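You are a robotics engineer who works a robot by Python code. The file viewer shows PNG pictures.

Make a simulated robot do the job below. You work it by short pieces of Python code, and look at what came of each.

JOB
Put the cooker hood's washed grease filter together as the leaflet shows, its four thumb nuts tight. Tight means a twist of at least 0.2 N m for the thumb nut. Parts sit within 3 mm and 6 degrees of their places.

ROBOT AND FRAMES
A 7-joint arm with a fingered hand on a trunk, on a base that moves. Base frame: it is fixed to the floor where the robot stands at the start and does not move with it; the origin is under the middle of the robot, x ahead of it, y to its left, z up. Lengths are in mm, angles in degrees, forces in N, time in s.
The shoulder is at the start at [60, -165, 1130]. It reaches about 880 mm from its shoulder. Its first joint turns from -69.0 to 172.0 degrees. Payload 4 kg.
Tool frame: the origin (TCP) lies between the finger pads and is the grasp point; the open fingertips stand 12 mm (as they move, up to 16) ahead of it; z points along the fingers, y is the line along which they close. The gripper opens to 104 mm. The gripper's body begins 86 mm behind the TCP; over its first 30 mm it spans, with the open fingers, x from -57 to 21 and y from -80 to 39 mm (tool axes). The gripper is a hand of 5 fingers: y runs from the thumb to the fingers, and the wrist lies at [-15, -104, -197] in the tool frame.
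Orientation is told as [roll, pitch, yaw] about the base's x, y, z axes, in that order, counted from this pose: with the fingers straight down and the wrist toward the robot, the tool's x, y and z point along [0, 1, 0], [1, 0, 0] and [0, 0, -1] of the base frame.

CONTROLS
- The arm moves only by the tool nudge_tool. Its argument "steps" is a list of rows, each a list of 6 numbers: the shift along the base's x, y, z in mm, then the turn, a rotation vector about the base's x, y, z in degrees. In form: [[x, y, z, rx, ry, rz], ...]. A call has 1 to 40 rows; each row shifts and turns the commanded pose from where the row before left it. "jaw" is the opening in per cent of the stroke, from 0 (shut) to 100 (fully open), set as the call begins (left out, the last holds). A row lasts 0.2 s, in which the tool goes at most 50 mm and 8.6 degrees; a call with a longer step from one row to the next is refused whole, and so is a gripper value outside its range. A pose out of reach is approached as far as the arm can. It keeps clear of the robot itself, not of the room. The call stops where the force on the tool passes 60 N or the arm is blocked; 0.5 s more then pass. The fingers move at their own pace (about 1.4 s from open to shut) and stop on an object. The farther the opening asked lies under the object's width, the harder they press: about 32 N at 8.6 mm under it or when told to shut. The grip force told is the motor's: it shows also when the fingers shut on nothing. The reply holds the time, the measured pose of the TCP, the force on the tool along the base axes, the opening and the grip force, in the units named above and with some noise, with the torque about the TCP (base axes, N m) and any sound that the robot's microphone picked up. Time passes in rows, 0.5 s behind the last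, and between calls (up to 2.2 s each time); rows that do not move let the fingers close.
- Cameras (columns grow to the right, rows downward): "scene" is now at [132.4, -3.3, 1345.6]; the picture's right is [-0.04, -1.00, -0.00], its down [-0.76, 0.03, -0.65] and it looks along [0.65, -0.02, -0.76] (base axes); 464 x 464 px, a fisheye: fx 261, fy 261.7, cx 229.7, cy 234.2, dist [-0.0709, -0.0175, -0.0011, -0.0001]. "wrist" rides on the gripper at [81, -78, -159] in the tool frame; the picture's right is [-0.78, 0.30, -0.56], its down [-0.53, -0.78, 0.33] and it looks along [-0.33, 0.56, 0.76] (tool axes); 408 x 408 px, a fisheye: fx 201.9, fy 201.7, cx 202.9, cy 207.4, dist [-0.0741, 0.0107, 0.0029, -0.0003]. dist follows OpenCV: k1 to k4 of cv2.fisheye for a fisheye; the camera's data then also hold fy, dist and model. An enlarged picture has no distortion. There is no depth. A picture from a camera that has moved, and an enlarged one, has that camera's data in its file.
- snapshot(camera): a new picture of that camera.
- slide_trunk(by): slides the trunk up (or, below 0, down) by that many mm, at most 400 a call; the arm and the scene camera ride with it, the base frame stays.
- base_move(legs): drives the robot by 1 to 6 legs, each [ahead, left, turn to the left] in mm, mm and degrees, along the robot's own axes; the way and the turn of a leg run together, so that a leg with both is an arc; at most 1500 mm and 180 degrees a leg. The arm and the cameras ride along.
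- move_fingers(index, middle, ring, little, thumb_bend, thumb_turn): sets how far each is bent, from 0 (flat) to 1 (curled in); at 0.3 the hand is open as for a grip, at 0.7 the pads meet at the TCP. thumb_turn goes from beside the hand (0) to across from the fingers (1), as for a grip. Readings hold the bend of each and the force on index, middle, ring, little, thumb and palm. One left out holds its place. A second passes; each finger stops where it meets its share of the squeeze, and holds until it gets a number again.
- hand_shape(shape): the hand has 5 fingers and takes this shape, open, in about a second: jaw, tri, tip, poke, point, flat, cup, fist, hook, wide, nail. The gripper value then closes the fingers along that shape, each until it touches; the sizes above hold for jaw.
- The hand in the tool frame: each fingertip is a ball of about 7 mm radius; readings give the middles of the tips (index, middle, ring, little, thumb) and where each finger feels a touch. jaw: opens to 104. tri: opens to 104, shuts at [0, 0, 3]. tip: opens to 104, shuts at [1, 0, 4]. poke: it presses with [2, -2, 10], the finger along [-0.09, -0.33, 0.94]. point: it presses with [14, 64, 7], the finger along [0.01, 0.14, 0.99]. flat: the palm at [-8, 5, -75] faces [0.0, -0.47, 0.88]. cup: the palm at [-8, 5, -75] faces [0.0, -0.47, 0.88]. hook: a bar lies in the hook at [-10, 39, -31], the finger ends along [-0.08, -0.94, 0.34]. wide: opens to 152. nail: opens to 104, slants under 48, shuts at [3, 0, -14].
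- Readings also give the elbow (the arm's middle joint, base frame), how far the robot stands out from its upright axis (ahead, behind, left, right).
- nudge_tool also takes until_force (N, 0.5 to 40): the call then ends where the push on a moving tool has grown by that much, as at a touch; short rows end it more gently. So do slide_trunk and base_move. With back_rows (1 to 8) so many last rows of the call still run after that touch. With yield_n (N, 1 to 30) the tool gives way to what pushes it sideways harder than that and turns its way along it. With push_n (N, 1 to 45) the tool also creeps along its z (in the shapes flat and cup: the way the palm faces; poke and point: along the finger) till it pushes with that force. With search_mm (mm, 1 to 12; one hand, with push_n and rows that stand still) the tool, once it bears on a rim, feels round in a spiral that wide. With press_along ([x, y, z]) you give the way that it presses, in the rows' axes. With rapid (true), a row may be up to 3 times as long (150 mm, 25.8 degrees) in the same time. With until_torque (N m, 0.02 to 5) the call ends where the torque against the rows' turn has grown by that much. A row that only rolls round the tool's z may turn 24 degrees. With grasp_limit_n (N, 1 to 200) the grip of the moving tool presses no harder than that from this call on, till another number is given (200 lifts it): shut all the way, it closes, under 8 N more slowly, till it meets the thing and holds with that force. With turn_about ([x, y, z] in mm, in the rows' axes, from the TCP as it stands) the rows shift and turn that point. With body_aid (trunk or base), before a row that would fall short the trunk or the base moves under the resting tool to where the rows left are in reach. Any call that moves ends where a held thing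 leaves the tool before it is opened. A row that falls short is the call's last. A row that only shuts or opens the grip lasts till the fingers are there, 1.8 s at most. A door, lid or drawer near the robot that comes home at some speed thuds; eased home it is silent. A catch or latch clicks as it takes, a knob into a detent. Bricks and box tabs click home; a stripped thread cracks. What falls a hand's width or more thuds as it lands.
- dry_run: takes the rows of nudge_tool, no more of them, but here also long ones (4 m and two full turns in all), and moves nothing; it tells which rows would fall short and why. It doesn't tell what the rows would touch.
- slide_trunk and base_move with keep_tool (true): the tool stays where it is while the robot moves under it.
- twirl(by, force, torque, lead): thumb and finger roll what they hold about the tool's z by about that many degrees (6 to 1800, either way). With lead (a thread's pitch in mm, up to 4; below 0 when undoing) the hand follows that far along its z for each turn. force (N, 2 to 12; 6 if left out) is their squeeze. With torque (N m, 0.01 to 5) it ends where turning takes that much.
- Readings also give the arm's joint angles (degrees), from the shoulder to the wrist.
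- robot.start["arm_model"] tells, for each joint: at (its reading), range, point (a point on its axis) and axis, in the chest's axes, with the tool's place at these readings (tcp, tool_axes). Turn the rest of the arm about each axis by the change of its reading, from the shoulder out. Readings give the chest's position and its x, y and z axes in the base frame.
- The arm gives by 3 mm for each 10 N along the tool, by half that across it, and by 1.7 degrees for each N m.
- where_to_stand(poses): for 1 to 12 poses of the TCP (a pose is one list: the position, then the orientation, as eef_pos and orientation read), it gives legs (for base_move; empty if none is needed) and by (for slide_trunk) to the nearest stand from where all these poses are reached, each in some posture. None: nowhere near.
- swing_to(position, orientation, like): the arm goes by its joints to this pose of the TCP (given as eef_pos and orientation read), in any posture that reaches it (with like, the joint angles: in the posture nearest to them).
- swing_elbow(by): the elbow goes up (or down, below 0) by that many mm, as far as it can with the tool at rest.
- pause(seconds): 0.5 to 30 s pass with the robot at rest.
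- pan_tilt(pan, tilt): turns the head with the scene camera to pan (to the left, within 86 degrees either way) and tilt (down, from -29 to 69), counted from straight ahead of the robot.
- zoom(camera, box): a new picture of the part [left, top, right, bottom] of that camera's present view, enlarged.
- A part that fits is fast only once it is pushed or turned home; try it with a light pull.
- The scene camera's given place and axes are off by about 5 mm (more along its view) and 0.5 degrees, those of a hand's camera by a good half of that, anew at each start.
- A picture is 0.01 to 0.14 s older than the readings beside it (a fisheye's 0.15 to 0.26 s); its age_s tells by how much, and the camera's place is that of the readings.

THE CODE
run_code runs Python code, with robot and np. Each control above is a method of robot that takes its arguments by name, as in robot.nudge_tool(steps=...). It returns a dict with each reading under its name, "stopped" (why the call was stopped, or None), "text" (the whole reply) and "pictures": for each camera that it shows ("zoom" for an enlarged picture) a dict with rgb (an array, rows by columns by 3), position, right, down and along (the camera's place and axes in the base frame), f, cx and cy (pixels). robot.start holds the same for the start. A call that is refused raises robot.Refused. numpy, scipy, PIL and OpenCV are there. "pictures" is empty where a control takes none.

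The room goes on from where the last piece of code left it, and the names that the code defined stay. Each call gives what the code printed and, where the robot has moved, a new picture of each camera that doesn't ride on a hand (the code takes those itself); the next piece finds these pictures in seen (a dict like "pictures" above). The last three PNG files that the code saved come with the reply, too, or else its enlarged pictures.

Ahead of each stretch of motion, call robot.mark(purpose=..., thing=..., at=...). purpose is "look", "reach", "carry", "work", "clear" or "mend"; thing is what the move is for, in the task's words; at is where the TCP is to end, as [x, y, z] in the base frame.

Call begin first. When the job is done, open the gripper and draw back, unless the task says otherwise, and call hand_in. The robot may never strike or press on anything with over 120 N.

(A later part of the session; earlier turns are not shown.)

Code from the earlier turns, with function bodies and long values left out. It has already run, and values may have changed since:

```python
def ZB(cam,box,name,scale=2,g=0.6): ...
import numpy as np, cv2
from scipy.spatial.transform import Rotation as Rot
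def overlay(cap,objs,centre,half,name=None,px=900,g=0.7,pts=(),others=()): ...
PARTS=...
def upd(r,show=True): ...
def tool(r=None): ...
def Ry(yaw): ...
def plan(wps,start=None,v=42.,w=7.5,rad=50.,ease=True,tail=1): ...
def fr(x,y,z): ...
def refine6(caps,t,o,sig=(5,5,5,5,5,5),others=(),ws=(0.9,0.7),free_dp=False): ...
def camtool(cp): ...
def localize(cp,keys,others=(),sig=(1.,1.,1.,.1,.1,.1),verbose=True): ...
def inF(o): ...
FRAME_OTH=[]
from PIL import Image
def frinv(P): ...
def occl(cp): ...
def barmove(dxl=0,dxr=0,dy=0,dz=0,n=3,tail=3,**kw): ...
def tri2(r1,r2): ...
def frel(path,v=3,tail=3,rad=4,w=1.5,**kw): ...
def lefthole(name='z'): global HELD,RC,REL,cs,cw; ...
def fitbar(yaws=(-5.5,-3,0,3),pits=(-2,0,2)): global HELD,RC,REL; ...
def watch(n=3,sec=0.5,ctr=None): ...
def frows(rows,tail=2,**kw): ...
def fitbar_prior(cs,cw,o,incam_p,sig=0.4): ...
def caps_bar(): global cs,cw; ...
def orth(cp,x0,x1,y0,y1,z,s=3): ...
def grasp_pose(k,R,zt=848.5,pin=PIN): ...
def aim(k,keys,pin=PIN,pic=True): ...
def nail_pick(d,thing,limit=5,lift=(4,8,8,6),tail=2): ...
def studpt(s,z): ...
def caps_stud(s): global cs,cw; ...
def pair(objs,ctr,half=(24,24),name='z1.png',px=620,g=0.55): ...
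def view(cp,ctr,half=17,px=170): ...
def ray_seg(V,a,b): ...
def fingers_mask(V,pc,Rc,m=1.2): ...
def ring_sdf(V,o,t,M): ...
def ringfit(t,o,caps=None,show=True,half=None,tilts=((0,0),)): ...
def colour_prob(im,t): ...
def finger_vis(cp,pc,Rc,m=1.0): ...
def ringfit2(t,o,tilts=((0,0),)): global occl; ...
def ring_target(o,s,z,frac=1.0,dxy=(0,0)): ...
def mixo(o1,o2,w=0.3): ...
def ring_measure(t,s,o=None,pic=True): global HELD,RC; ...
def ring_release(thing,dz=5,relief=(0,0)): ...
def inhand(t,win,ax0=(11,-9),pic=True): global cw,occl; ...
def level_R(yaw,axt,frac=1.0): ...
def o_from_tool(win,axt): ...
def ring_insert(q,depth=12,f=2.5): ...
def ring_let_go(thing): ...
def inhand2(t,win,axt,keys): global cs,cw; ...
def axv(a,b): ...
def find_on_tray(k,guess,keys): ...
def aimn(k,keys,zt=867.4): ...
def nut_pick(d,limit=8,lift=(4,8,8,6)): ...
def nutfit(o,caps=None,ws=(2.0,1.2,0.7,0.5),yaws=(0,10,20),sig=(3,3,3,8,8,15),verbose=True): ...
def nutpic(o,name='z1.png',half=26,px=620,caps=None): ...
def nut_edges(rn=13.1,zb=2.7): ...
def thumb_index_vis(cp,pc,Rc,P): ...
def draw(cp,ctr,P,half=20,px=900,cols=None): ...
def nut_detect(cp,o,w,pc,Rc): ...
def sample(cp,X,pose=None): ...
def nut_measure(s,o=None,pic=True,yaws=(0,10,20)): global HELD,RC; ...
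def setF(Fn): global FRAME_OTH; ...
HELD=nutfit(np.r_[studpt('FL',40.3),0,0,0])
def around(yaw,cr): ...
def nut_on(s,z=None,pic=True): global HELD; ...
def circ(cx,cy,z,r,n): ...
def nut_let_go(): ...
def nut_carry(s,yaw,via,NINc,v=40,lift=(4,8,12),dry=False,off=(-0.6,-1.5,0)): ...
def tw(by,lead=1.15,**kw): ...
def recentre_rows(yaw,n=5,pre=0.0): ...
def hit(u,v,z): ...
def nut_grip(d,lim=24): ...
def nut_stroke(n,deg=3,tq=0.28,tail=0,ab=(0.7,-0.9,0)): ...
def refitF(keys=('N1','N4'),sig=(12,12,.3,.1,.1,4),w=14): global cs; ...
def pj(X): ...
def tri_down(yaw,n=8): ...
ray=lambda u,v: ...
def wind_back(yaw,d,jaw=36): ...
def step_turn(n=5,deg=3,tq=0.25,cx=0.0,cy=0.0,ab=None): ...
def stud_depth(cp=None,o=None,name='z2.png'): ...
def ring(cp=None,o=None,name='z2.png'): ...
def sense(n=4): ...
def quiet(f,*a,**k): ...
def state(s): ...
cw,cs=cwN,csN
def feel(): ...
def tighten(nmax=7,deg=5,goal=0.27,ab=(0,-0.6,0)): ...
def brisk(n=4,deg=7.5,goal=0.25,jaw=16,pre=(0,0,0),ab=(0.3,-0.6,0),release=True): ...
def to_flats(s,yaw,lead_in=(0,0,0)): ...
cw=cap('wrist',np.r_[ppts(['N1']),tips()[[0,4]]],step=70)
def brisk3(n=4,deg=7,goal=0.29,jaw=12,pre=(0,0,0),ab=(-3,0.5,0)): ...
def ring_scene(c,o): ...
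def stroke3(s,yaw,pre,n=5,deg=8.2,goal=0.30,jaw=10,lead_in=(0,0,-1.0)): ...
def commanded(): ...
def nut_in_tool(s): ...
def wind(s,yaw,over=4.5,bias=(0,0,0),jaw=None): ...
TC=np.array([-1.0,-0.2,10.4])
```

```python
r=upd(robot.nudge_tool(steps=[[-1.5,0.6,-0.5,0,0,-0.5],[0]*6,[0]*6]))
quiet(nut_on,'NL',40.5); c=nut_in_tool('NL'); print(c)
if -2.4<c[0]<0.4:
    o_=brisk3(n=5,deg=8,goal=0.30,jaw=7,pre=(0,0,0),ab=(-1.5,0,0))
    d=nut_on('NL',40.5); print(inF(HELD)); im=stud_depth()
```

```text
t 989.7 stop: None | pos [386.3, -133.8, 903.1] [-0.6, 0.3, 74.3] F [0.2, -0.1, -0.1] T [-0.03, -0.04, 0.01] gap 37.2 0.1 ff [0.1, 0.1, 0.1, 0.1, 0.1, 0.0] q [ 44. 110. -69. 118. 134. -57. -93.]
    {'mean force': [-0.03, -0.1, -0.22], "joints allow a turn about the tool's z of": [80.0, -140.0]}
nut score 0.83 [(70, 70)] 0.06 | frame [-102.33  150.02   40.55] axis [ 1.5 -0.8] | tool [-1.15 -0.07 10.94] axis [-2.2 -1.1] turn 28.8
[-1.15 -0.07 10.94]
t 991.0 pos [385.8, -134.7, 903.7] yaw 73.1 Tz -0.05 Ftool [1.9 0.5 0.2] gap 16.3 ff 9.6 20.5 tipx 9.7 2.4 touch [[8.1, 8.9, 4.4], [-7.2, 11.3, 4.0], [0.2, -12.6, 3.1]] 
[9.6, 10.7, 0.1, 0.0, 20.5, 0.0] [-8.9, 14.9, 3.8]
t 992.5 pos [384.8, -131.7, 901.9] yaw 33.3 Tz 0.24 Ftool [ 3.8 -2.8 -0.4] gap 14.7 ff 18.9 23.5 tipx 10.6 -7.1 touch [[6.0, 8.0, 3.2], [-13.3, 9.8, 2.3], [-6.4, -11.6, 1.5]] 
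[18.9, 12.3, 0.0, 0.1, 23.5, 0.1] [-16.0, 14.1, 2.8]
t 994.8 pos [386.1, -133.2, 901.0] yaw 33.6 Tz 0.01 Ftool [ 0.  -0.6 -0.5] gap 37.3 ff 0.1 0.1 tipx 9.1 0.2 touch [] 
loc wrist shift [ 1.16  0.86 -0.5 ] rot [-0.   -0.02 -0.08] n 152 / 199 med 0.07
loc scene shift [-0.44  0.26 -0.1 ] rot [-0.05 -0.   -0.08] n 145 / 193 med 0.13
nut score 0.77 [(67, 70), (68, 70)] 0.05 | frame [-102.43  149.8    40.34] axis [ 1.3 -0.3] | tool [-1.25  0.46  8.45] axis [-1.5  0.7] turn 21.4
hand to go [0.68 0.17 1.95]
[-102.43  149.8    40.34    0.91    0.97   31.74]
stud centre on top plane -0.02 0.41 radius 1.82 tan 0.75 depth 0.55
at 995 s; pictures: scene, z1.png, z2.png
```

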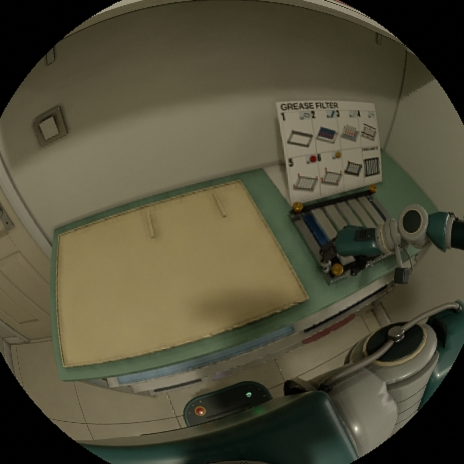

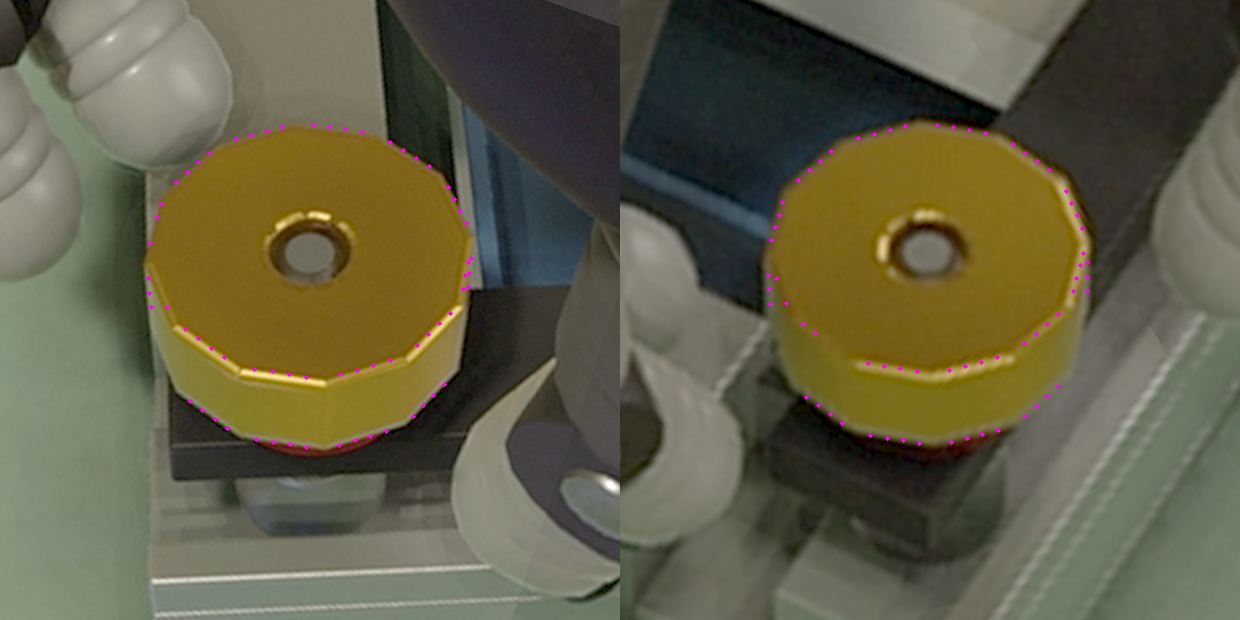

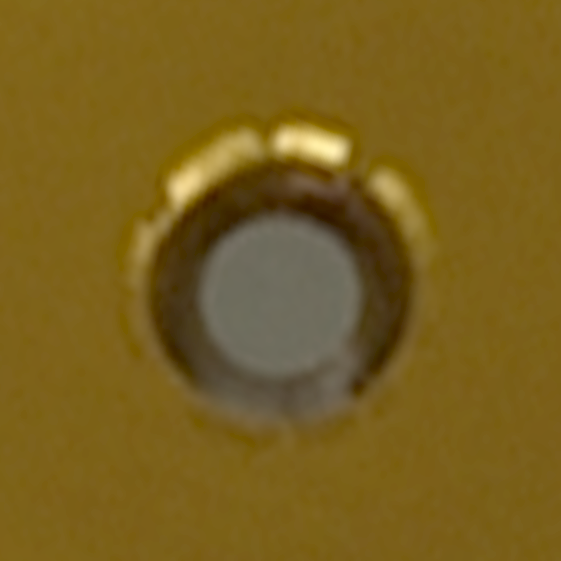

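```python
TC=np.array([-1.0,-0.2,10.4])
p0,R0=tool(); c0_=commanded(); Rn=Ry(-14); g=studpt('FR',40.1)-Rn@TC+np.array([-1.0,-1.4,0.3]); hov=g+[0,0,22]; print(g,c0_)
robot.mark(purpose='clear',thing='thumb nut',at=np.round(p0+[0,0,22],1).tolist())
r=upd(robot.nudge_tool(steps=[[0,0,8,0,0,0],[0,0,14,0,0,0]]))
st=(c0_+[0,0,22],R0)
rows=plan([(np.r_[410,-180,945],None),(np.r_[hov[:2],942]+[-8,18,0],None),(hov,Rn)],start=st,v=44,w=8.2,rad=40,tail=3); t=robot.dry_run(steps=rows)['text']; print(len(rows),t)
if t.startswith('every row'):
    robot.mark(purpose='reach',thing='thumb nut',at=np.round(g,1).tolist())
    r=upd(robot.nudge_tool(steps=rows))
    Fn=refitF(keys=(),sig=(3,3,.3,.1,.1,1),w=5); print(Fn,PARTS['F'][1]); setF(Fn)
    d=nut_on('FR',40.1); print(inF(HELD)); im=stud_depth()
```

```text
[ 535.31 -465.18  902.8 ] [ 387.02 -133.3   902.96]
t 995.7 stop: None | pos [386.9, -133.8, 925.3] [-0.6, 0.3, 33.1] F [0.0, -0.6, 0.0] T [0.0, 0.01, 0.0] gap 36.8 0.1 ff [0.0, 0.0, 0.1, 0.0, 0.1, 0.1] q [ 40. 124. -71. 131. 134. -27. -61.]
    {"joints allow a turn about the tool's z of": [40.0, -130.0]}
13 every row is in reach
fingertips at the last pose, as now bent (base frame): [[562.0, -463.0, 921.0], [558.0, -481.0, 921.0], [522.0, -488.0, 980.0], [519.0, -498.0, 987.0], [509.0, -459.0, 922.0]]
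t 999.1 stop: None | pos [535.2, -465.9, 925.2] [-0.1, 0.8, -14.0] F [0.2, 0.4, -0.2] T [0.01, 0.0, 0.02] gap 36.8 0.0 ff [0.0, 0.0, 0.1, 0.1, 0.1, 0.0] q [ 24.  84. -24.  60. 100. -54. -25.]
    {'mean force': [-0.14, -0.19, -0.09], "joints allow a turn about the tool's z of": [140.0, -30.0]}
(array([ 462.21, -299.18,  852.13,   -0.05,   -0.05,  -10.53]), np.float64(0.6597261795543394))
(array([ 462.12, -299.2 ,  852.25,   -0.03,   -0.05,  -10.53]), array([0.09, 0.16, 0.19, 0.03, 0.04, 0.02]), [(321, 385, 0.1)])
[ 462.12 -299.2   852.      0.      0.    -10.53] [ 462.05 -299.03  852.      0.      0.    -10.34]
loc wrist shift [ 2.5   1.3  -2.42] rot [ 0.01 -0.05 -0.01] n 113 / 140 med 0.13
loc scene shift [ 0.59 -0.28 -0.8 ] rot [-0.03  0.03 -0.03] n 324 / 392 med 0.1
nut score 0.79 [(60, 63), (66, 67)] 0.06 | frame [ 102.22 -149.67   40.24] axis [1.6 0.6] | tool [-3.34 -0.69 31.62] axis [0.6 0.7] turn 25.0
hand to go [ -1.34  -2.11 -21.2 ]
[ 102.22 -149.67   40.24   -0.45    1.64    5.58]
stud centre on top plane 0.15 0.02 radius 1.31 tan 0.64 depth 0.03
at 999 s; pictures: scene, z1.png, z2.png
```

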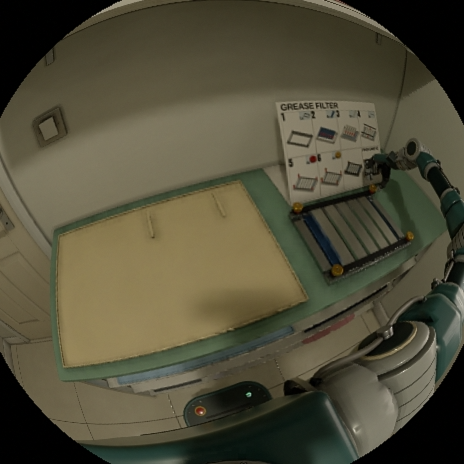

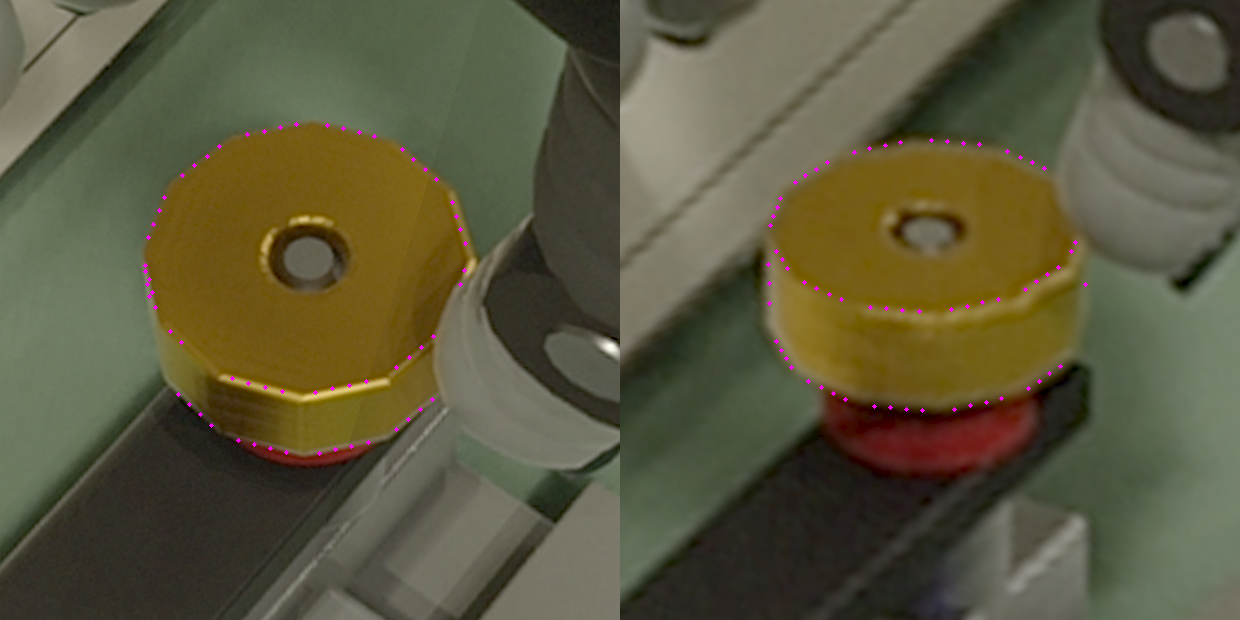

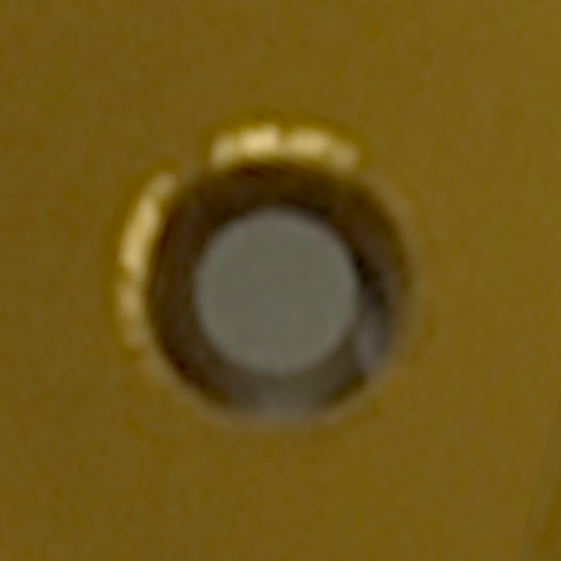

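```python
TC=np.array([-1.6,-0.3,10.4])
pc,Rc=camtool(cw); p,R=tool(); Rn=Ry(-16.5); g=HELD[:3]-Rn@TC+(p-pc); dp=g-commanded(); print(g,dp)
rv=Rot.from_matrix(Rn@R.T).as_rotvec(degrees=True)
rows=[np.r_[dp[:2]*a,dp[2]*b,rv*a].tolist() for a,b in((.4,.2),(.4,.33),(.2,.3),(0,.17))]+[[0]*6]*2
r=upd(robot.nudge_tool(steps=rows)); print(commanded())
nut_on('FR',40.1); c=nut_in_tool('FR'); print(c)
```

```text
[ 534.02 -467.46  904.  ] [ -0.9   -1.88 -20.99]
t 1000.3 stop: None | pos [533.9, -467.9, 904.0] [-0.2, 0.1, -16.5] F [-0.4, -0.1, 0.1] T [0.01, -0.02, -0.01] gap 36.8 0.1 ff [0.0, 0.0, 0.1, 0.0, 0.0, 0.0] q [ 20.  85. -25.  62. 101. -48. -23.]
    {'mean force': [0.28, -0.06, 0.07], "joints allow a turn about the tool's z of": [130.0, -40.0]}
[ 533.7  -467.54  903.94]
loc wrist shift [ 2.03  1.69 -1.29] rot [0.03 0.06 0.04] n 114 / 126 med 0.09
loc scene shift [ 0.46 -0.14 -0.69] rot [-0.03  0.04 -0.03] n 335 / 392 med 0.1
nut score 0.77 [(68, 70), (71, 74)] 0.07 | frame [ 102.23 -149.6    40.39] axis [1.4 0.8] | tool [-0.38 -0.11 11.6 ] axis [0.6 1.3] turn 25.4
hand to go [ 0.52  1.11 -1.2 ]
nut score 0.82 [(68, 70)] 0.05 | frame [ 102.36 -149.75   40.15] axis [1.4 1. ] | tool [-0.52  0.03 11.84] axis [0.8 1.3] turn 25.5
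[-0.52  0.03 11.84]
at 1000 s; pictures: scene, z1.png
```

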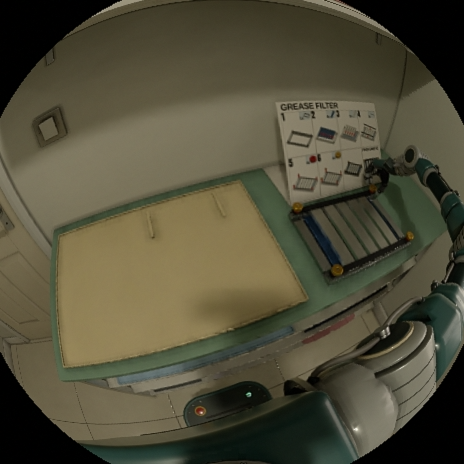

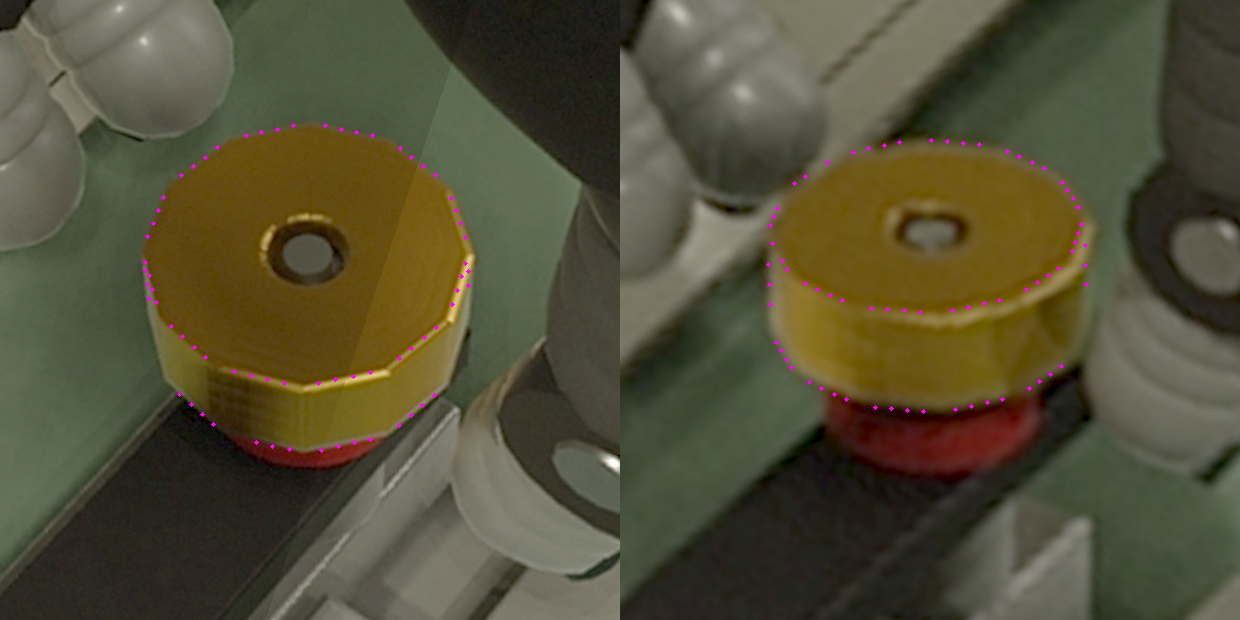

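```python
o_=brisk3(n=4,deg=8.4,goal=0.30,jaw=8,pre=(0.2,0.7,-1.3),ab=(-1.8,0.3,0))
d=nut_on('FR',40.1); print(inF(HELD)); im=stud_depth()
```

```text
t 1001.6 pos [533.4, -466.8, 904.1] yaw -17.8 Tz 0.06 Ftool [-0.4 -2.5  0.2] gap 15.2 ff 11.4 23.9 tipx 8.8 -0.8 touch [[5.6, 12.6, 4.2], [-5.3, 12.5, 3.6], [-1.4, -11.7, 3.9]] 
[11.4, 13.2, 0.1, 0.1, 23.9, 0.0] [-8.6, 15.5, 4.2]
t 1003.1 pos [535.1, -466.4, 903.5] yaw -51.5 Tz 0.23 Ftool [-1.7 -2.7 -0.1] gap 14.4 ff 11.7 26.4 tipx 9.4 -5.6 touch [[7.9, 10.4, 3.3], [-7.9, 11.9, 3.6], [-4.1, -12.0, 2.2]] 
[11.7, 11.4, 0.1, 0.0, 26.4, 0.0] [-8.6, 15.5, 4.2]
t 1004.8 pos [533.7, -466.5, 903.9] yaw -51.8 Tz -0.01 Ftool [0.7 0.1 0.4] gap 38.8 ff 0.0 0.0 tipx 9.0 -1.1 touch [] 
loc wrist shift [ 0.91  1.62 -0.29] rot [ 0.05 -0.02 -0.04] n 114 / 133 med 0.1
loc scene shift [ 0.87 -0.06 -0.68] rot [-0.05  0.05 -0.02] n 342 / 384 med 0.09
nut score 0.75 [(70, 71), (32, 35)] 0.07 | frame [ 102.02 -149.87   40.24] axis [1.3 1.1] | tool [-1.82  0.4  11.34] axis [1.9 0.2] turn 15.5
hand to go [ 0.26 -0.69 -0.94]
[ 102.02 -149.87   40.24   -0.45    1.67   26.05]
stud centre on top plane -0.1 0.48 radius 1.92 tan 0.73 depth 0.66
at 1005 s; pictures: scene, z1.png, z2.png
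```

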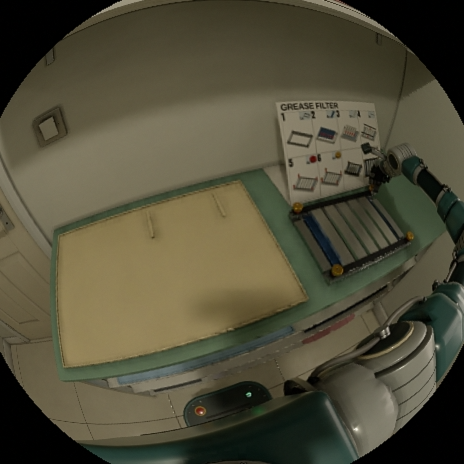

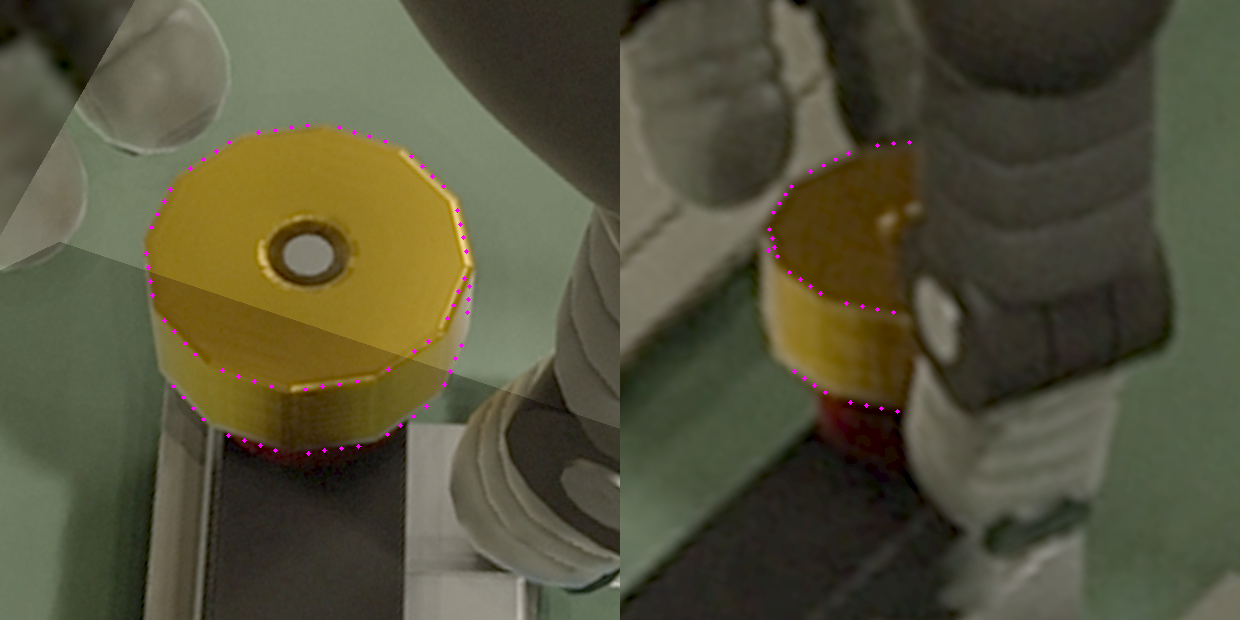

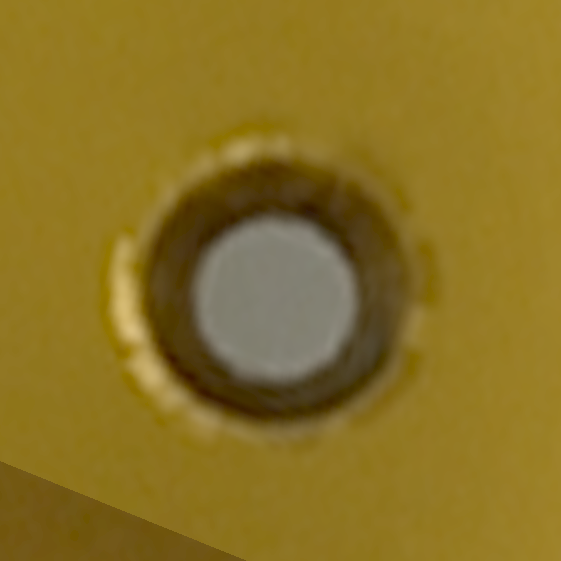

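```python
TC=np.array([-1.8,-0.2,10.6])
c=wind('FR',3.5)
```

```text
t 1007.5 stop: None | pos [532.7, -467.8, 902.8] [0.0, -0.2, 3.5] F [-0.2, 0.0, -0.1] T [-0.01, 0.03, 0.0] gap 38.9 0.1 ff [0.1, 0.0, 0.0, 0.0, 0.1, 0.0] q [ 33.  76. -22.  47. 102. -66. -53.]
    {'mean force': [0.13, -0.19, 0.19], "joints allow a turn about the tool's z of": [160.0, -20.0]}
aimed [ 532.63 -466.11  903.15] commanded [ 532.81 -466.4   902.97]
loc wrist shift [ 3.04  1.45 -1.32] rot [0.02 0.02 0.04] n 89 / 101 med 0.07
loc scene shift [ 0.55 -0.13 -0.73] rot [-0.02  0.03 -0.03] n 327 / 392 med 0.1
nut score 0.76 [(69, 70), (69, 74)] 0.07 | frame [ 102.41 -149.77   40.18] axis [1.  0.4] | tool [-0.41  0.63 10.22] axis [0.2 1.2] turn 14.5
hand to go [0.74 1.44 0.39]
nut score 0.79 [(70, 70)] 0.07 | frame [ 102.51 -149.71   40.15] axis [0.8 0.2] | tool [-0.37  0.74 10.25] axis [0.1 1. ] turn 14.9
nut in tool [-0.37  0.74 10.25]
at 1007 s; pictures: scene, z1.png
```

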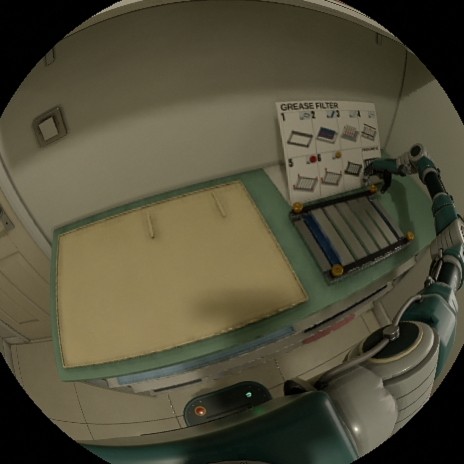

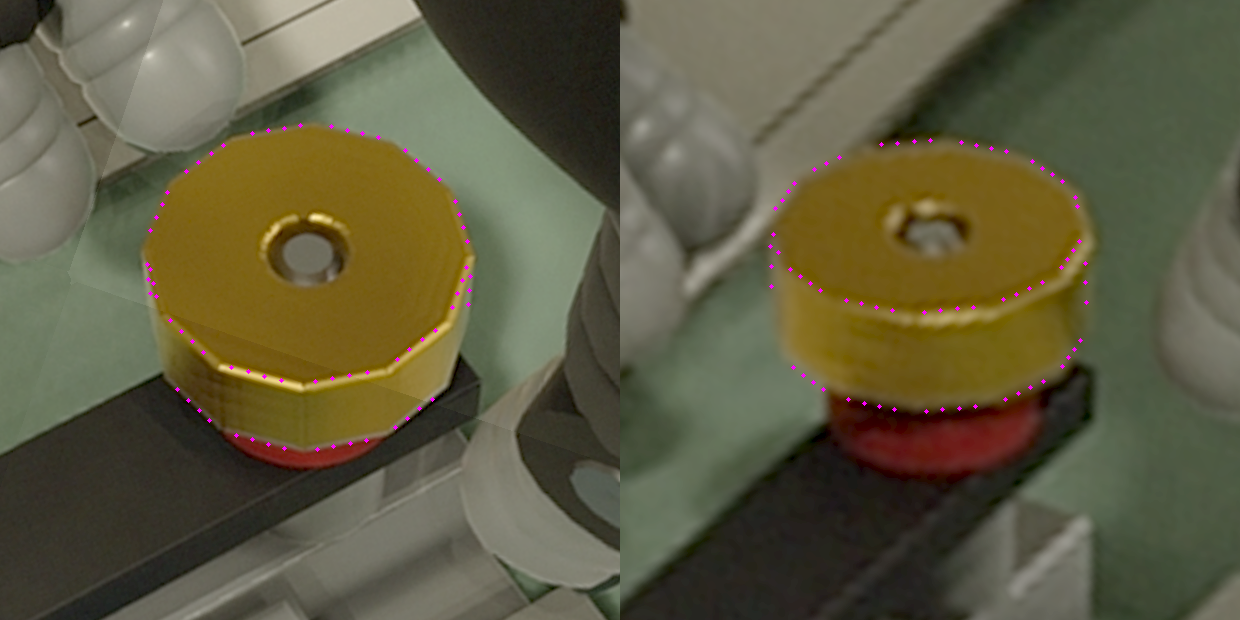

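```python
o_=brisk3(n=5,deg=8,goal=0.29,jaw=8,pre=(0.5,0.2,0.1),ab=(-1.8,0,0))
d=nut_on('FR',40.1); print(inF(HELD)); im=stud_depth()
```

```text
t 1008.7 pos [533.1, -460.0, 902.2] yaw 2.9 Tz 0.23 Ftool [ 7.  -0.1 -1. ] gap 17.0 ff 9.4 25.1 tipx 8.0 3.3 touch [[4.1, 6.9, 1.9], [-13.6, 9.6, 2.4], [1.4, -9.8, 1.8]] 
[9.4, 16.6, 0.0, 0.0, 25.1, 0.0] [-15.0, 14.5, 3.3]
t 1011.9 pos [532.1, -461.0, 901.5] yaw 2.6 Tz 0.01 Ftool [-0.5 -0.3 -0.5] gap 39.5 ff 0.0 0.0 tipx 9.6 -0.1 touch [] 
loc wrist shift [ 2.49  0.89 -0.62] rot [ 0.06 -0.04 -0.07] n 84 / 96 med 0.08
loc scene shift [ 0.89 -0.23 -0.48] rot [-0.04  0.02 -0.02] n 326 / 392 med 0.1
nut score 0.77 [(69, 70), (73, 74)] 0.08 | frame [ 102.36 -149.71   40.35] axis [0.7 0.5] | tool [-6.09  0.05  9.74] axis [0.3 1. ] turn 15.3
hand to go [ 0.45 -4.27  0.86]
[ 102.36 -149.71   40.35   -0.13    0.84   25.83]
stud centre on top plane 0.02 0.38 radius 1.83 tan 0.76 depth 0.5
at 1012 s; pictures: scene, z1.png, z2.png
```

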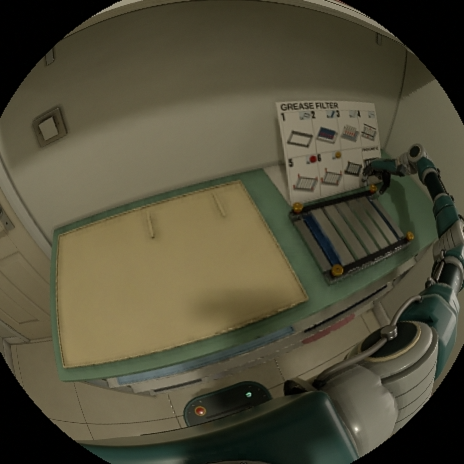

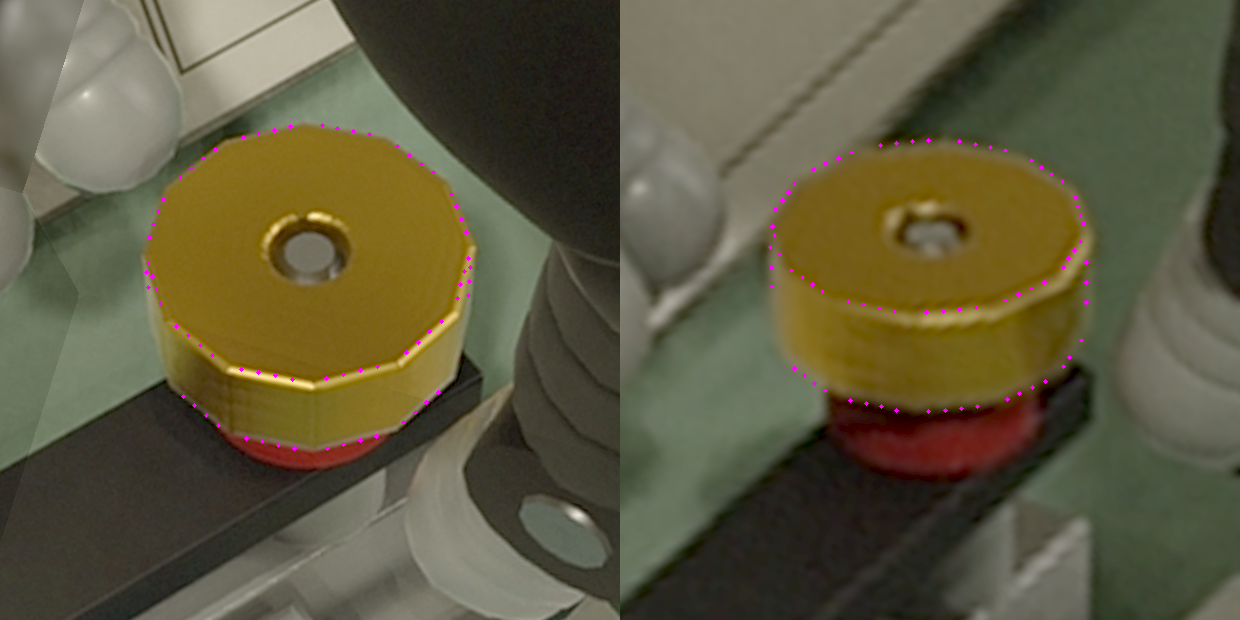

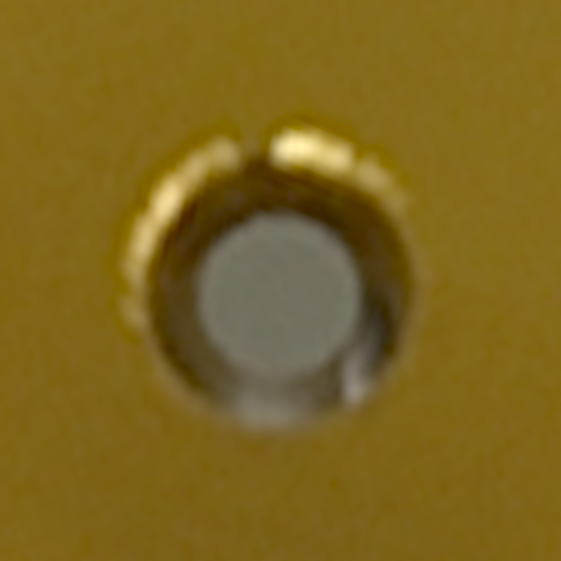

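```python
p0,R0=tool(); c0_=commanded(); end=np.array([430,-545,1030.])
rows=plan([(c0_+[-8,-6,60],None),(end,Ry(-5))],start=(c0_+[0,0,24],R0),v=40,rad=40,tail=2)
t=robot.dry_run(steps=[[0,0,9,0,0,0],[0,0,15,0,0,0]]+rows)['text']; print(t)
if t.startswith('every'):
    robot.mark(purpose='clear',thing='thumb nut',at=end.tolist())
    r=upd(robot.nudge_tool(steps=[[0,0,9,0,0,0],[0,0,15,0,0,0]]))
    r=upd(robot.nudge_tool(steps=rows,jaw=100))
    Fn=refitF(keys=(),sig=(3,3,.3,.1,.1,1),w=5); print(Fn,PARTS['F'][1]); setF(Fn)
    localize(cs,['F'],others=FRAME_OTH)
    ims=[]
    for s in('FL','FR','NL','NR'):
        o=nutfit(np.r_[studpt(s,40),0,0,0],caps=[cs],sig=(.5,.5,3,2,2,15)); print(s,'turn in frame',round(inF(o)[5]%30,1))
        im,_=overlay(cs,[],studpt(s,36),(30,30),None,480,g=0.55); ims.append(np.array(im))
    Image.fromarray(np.concatenate([np.concatenate(ims[:2],1),np.concatenate(ims[2:],1)],0)).save('z1.png')
    ZB('scene',[275,165,430,295],'z2.png',2.4,0.65)
```

```text
every row is in reach
fingertips at the last pose, as now bent (base frame): [[457.0, -538.0, 1026.0], [455.0, -556.0, 1026.0], [420.0, -569.0, 1086.0], [419.0, -580.0, 1092.0], [403.0, -542.0, 1027.0]]
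t 1012.8 stop: None | pos [534.4, -466.1, 927.5] [0.1, -0.2, 2.4] F [-0.4, -0.1, 0.2] T [0.03, 0.0, 0.01] gap 39.5 0.0 ff [0.0, 0.1, 0.1, 0.0, 0.0, 0.1] q [ 34.  78. -21.  49. 101. -67. -50.]
    {"joints allow a turn about the tool's z of": [160.0, -20.0]}
t 1014.8 stop: None | pos [429.6, -547.2, 1031.0] [-0.3, 0.2, -5.1] F [0.5, 0.8, -0.6] T [0.02, -0.01, 0.01] gap 98.1 0.0 ff [0.0, 0.0, 0.0, 0.1, 0.0, 0.1] q [ 66.  79. -22.  28.  79. -86. -59.]
    {'mean force': [-0.36, 0.23, -0.07], "joints allow a turn about the tool's z of": [0.0, 0.0]}
(array([ 462.3 , -299.22,  852.07,   -0.03,   -0.04,  -10.53]), np.float64(0.6528871618921335))
(array([ 462.3 , -299.28,  852.08,    0.02,   -0.06,  -10.52]), array([0.09, 0.15, 0.18, 0.03, 0.04, 0.02]), [(313, 392, 0.09)])
[ 462.3  -299.28  852.      0.      0.    -10.52] [ 462.12 -299.2   852.      0.      0.    -10.53]
loc scene shift [ 0.44  0.06 -0.13] rot [-0.03  0.03 -0.02] n 313 / 392 med 0.09
nut score 0.75 [(66, 68)] 0.08 | frame [102.3  149.6   39.84] axis [-2.1  1.5] | tool [285.33  68.25  10.54] axis [ 1.9 -1.5] turn 23.9
FL turn in frame 4.4
nut score 0.83 [(74, 74)] 0.08 | frame [ 102.44 -149.83   39.97] axis [ 1.  -0.8] | tool [-6.3   0.32 10.12] axis [-0.9  1. ] turn 17.9
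FR turn in frame 28.4
nut score 0.88 [(73, 74)] 0.04 | frame [-102.3   149.81   41.19] axis [-1.5  2. ] | tool [ 332.04 -130.94    8.43] axis [ 2.3 -0.8] turn 21.6
NL turn in frame 2.1
nut score 0.77 [(71, 74)] 0.05 | frame [-102.25 -149.88   40.07] axis [-1.1  1.1] | tool [  40.19 -199.02    9.26] axis [ 1.4 -0.6] turn 2.7
NR turn in frame 13.2
at 1017 s; pictures: scene, z1.png, z2.png
```

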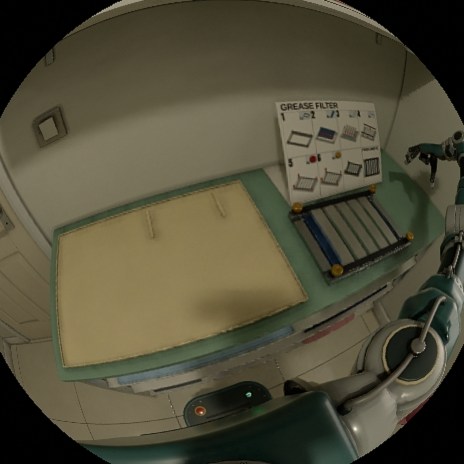

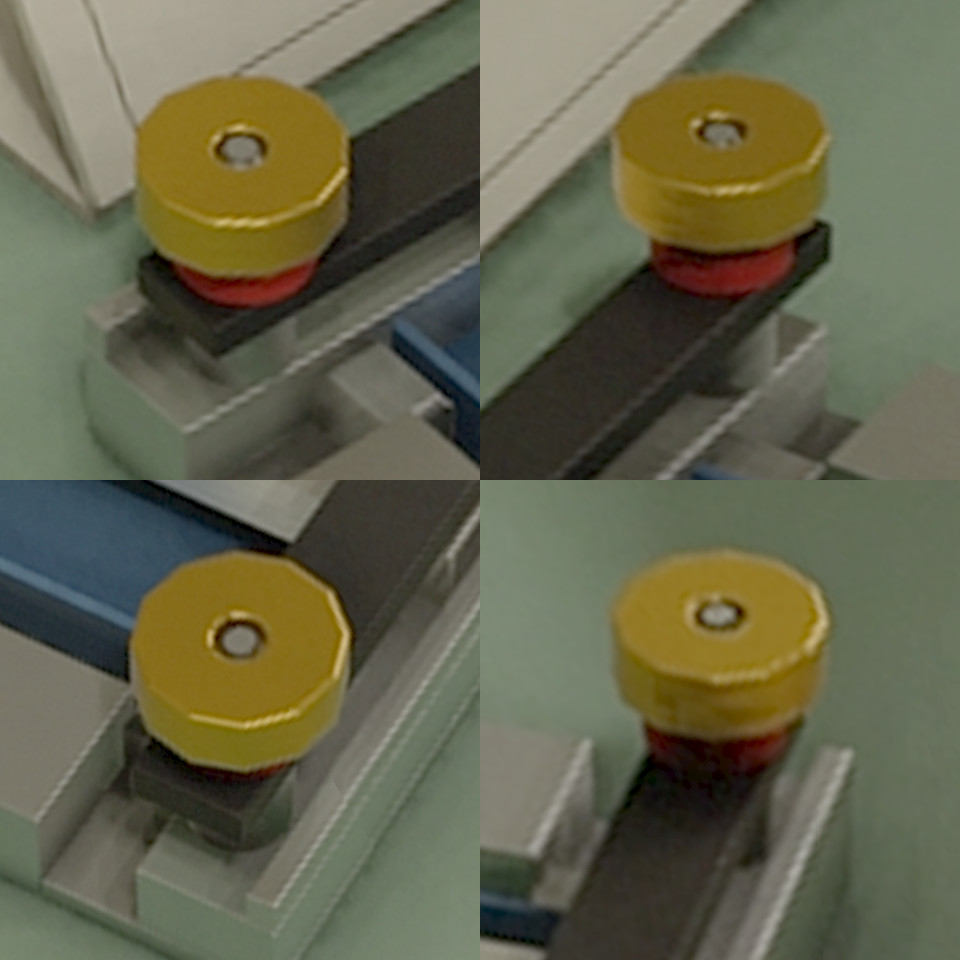

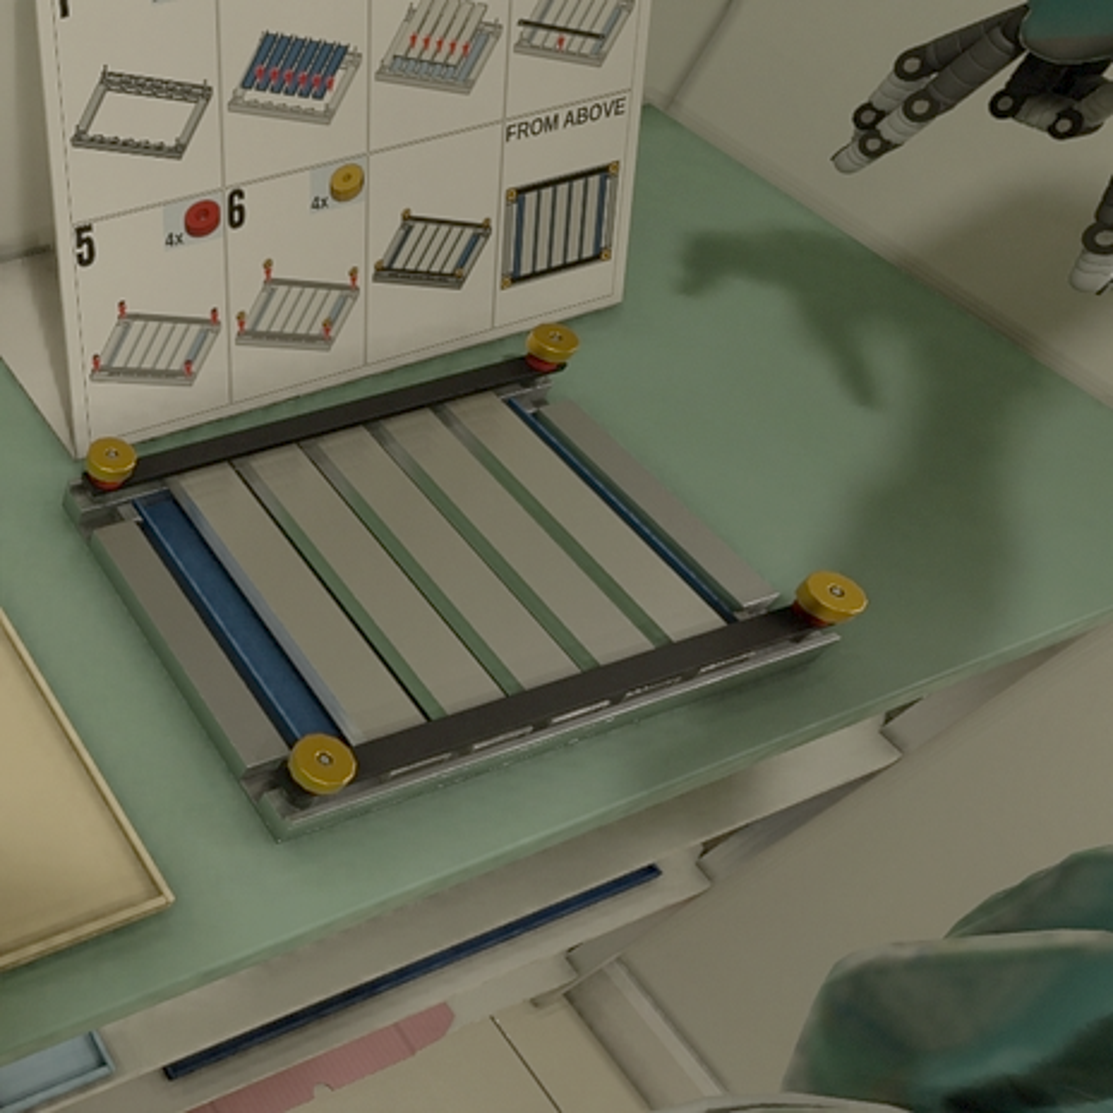

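```python
overlay(cs,[PARTS['F']]+list(FRAME_OTH),fr(0,0,25),(215,175),'z1.png',1500)
for i,(t,o) in enumerate(FRAME_OTH):
    oth=[PARTS['F']]+[x for j,x in enumerate(FRAME_OTH) if j!=i]
    try:
        o2=refine6([cs],t,np.array(o,float).copy(),sig=(3,3,3,4,2,2),others=oth)
        print(i,t,'model',np.round(inF(o),1),'fit-model',np.round(inF(o2[0])-inF(o),1),o2[2])
    except Exception as e: print(i,t,'not seen',type(e).__name__)
```

```text
0 blue model [  0.3 115.3   4.1  -0.   -0.    0. ] fit-model [-0.4  0.5  0.4  2.5  0.4 -0.2] [(73, 79, 0.05)]
1 blue model [-0.5 68.4  4.3 -0.  -0.   0. ] fit-model [-0.1  0.  -0.1  0.   0.1 -0. ] [(1, 1, 0.0)]
2 blue model [-0.5 23.3  4.4 -0.  -0.   0.1] fit-model [ 0.3  0.3 -0.  -0.   0.   0.3] [(1, 1, 0.0)]
3 blue model [ -0.  -23.4   4.1  -0.   -0.    0.1] fit-model [-0.2 -0.1 -0.   0.  -0.  -0.1] [(1, 1, 0.0)]
4 blue model [   0.1 -115.     4.    -0.    -0.    -0. ] fit-model [-1.1 -0.3 -0.2 -3.8  0.3 -0.2] [(49, 50, 0.04)]
5 blue model [  0.4 -68.5   4.1  -0.   -0.    0. ] fit-model [-0.1 -0.1 -0.   0.  -0.  -0.1] [(1, 1, 0.0)]
6 grey model [  0.3 -92.1  17.1  -0.   -0.    0.1] fit-model [ 0.3 -2.7 -2.4 -0.7  0.2 -0.5] [(103, 104, 0.09)]
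7 grey model [ -0.1 -45.9  16.6  -0.   -0.    0.1] fit-model [-1.9  6.2  6.6 -0.5  0.3 -0.3] [(105, 107, 0.13)]
8 grey model [-0.2  0.1 16.7 -0.  -0.   0. ] fit-model [-1.3  2.3  3.2 -0.1  0.  -0.1] [(100, 104, 0.06)]
9 grey model [ 0.4 46.2 16.9 -0.7  0.   0.1] fit-model [-1.2  2.6  4.2  0.3 -0.2  0.1] [(102, 106, 0.05)]
10 grey model [ 0.7 91.8 16.9 -0.5  0.1 -0.2] fit-model [-1.7  2.8  4.1  0.1 -0.2  0.1] [(103, 107, 0.05)]
11 bar model [102.4   0.   28.4   0.   -0.  -90. ] fit-model [ 1.2 -2.4 -2.6  1.1 -0.1 -0. ] [(120, 139, 0.06)]
12 bar model [-102.4   -0.    28.4    0.    -0.   -90. ] fit-model [ 0.8  0.   0.   3.1  0.  -0.2] [(127, 160, 0.1)]
at 1017 s; pictures: z1.png
```

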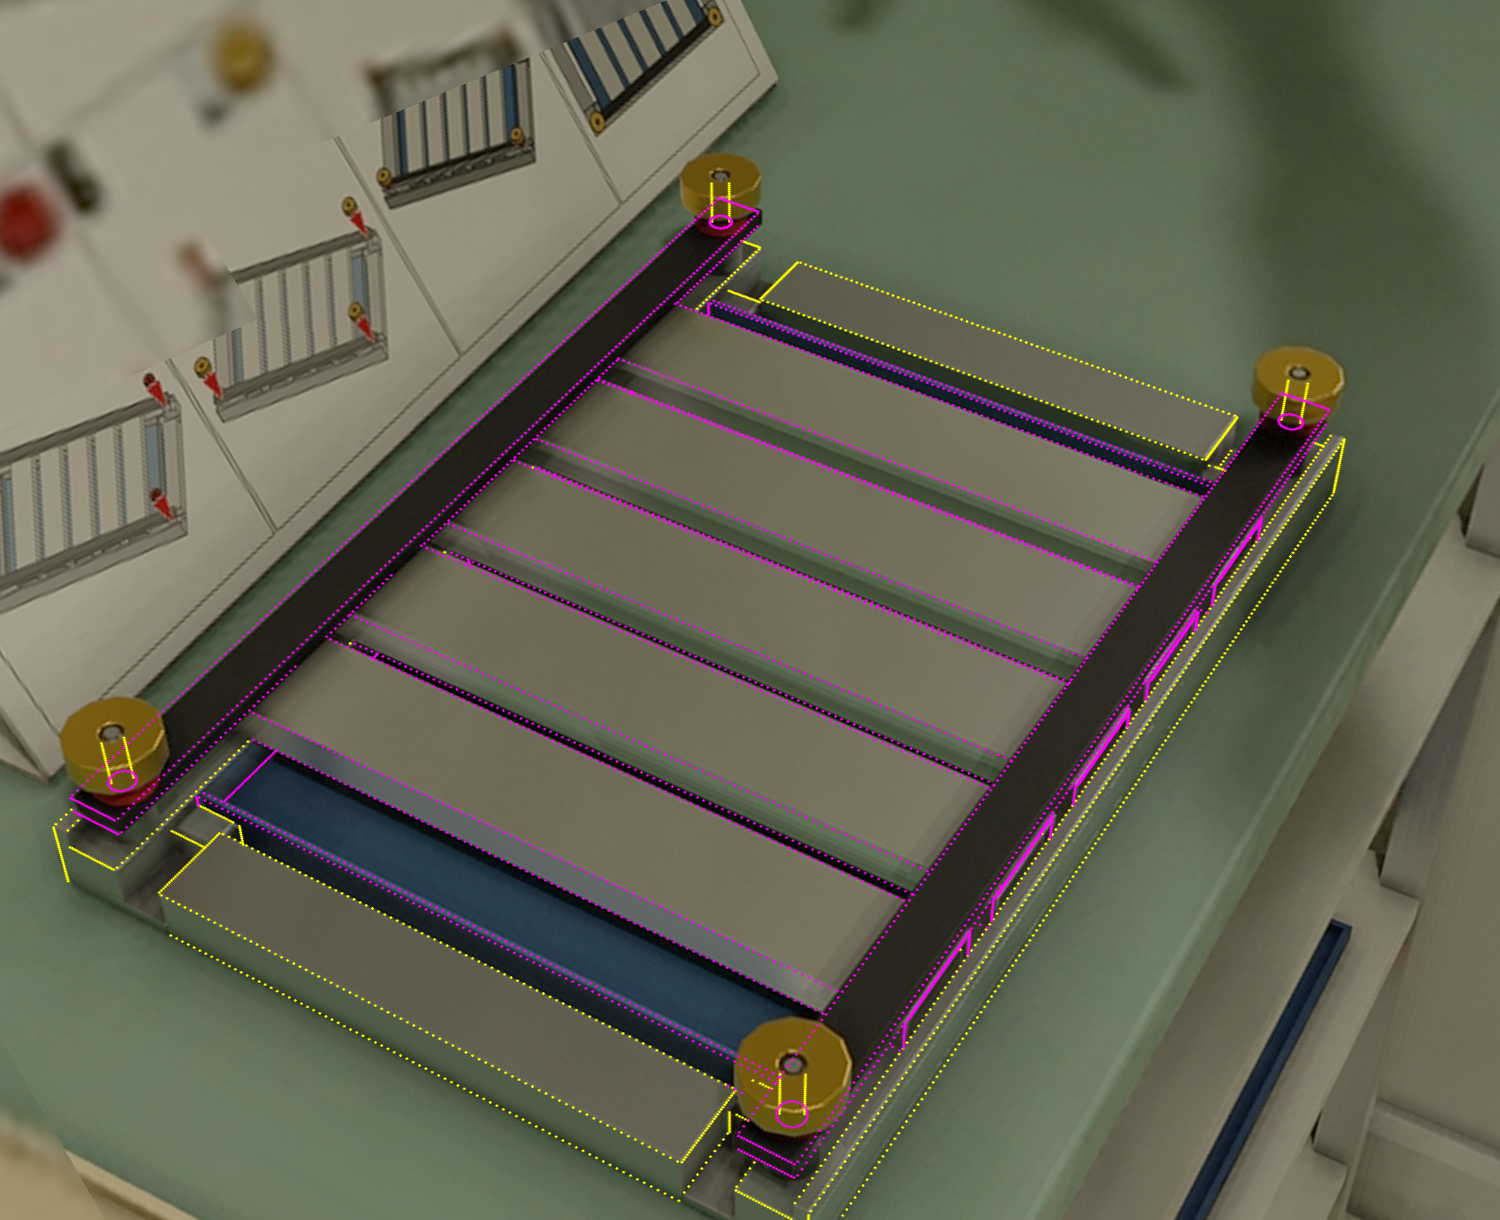

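```python
for i,(t,o) in enumerate(FRAME_OTH):
    if i in(1,2,3,5): continue
    oth=[PARTS['F']]+[x for j,x in enumerate(FRAME_OTH) if j!=i]
    o2=refine6([cs],t,np.array(o,float).copy(),sig=(3,3,.02,1,1,2),others=oth)
    print(i,t,'fit-model',np.round(inF(o2[0])-inF(o),1),o2[2])
print(PARTS['F'][1], np.linalg.norm(PARTS['F'][1][:2]-[455.4,-320.7]))
```

```text
0 blue fit-model [-0.9 -0.1  0.   1.7 -0.1  0.1] [(74, 79, 0.11)]
4 blue fit-model [-0.9 -0.4  0.  -0.5  0.1 -0. ] [(49, 50, 0.08)]
6 grey fit-model [-0.3  0.  -0.  -0.3  0.1 -0.3] [(105, 106, 0.1)]
7 grey fit-model [ 0.  -0.5  0.  -2.1  0.6 -0.7] [(105, 105, 0.14)]
8 grey fit-model [-0.4 -0.7  0.  -0.6  0.3 -0.3] [(98, 101, 0.1)]
9 grey fit-model [ 0.  -0.9  0.  -0.5 -0.1  0. ] [(101, 104, 0.12)]
10 grey fit-model [-0.3 -0.3  0.  -0.7 -0.2  0.1] [(103, 105, 0.1)]
11 bar fit-model [-0.7 -0.4 -0.   0.5  0.3  0.2] [(139, 157, 0.08)]
12 bar fit-model [ 0.7  0.   0.   1.  -0.  -0.2] [(115, 150, 0.08)]
[ 462.3  -299.28  852.      0.      0.    -10.52] 22.500485004409114
at 1017 s; pictures: none, as the robot has not moved
```

Request:
hand_in()

```text
Handed in.
```

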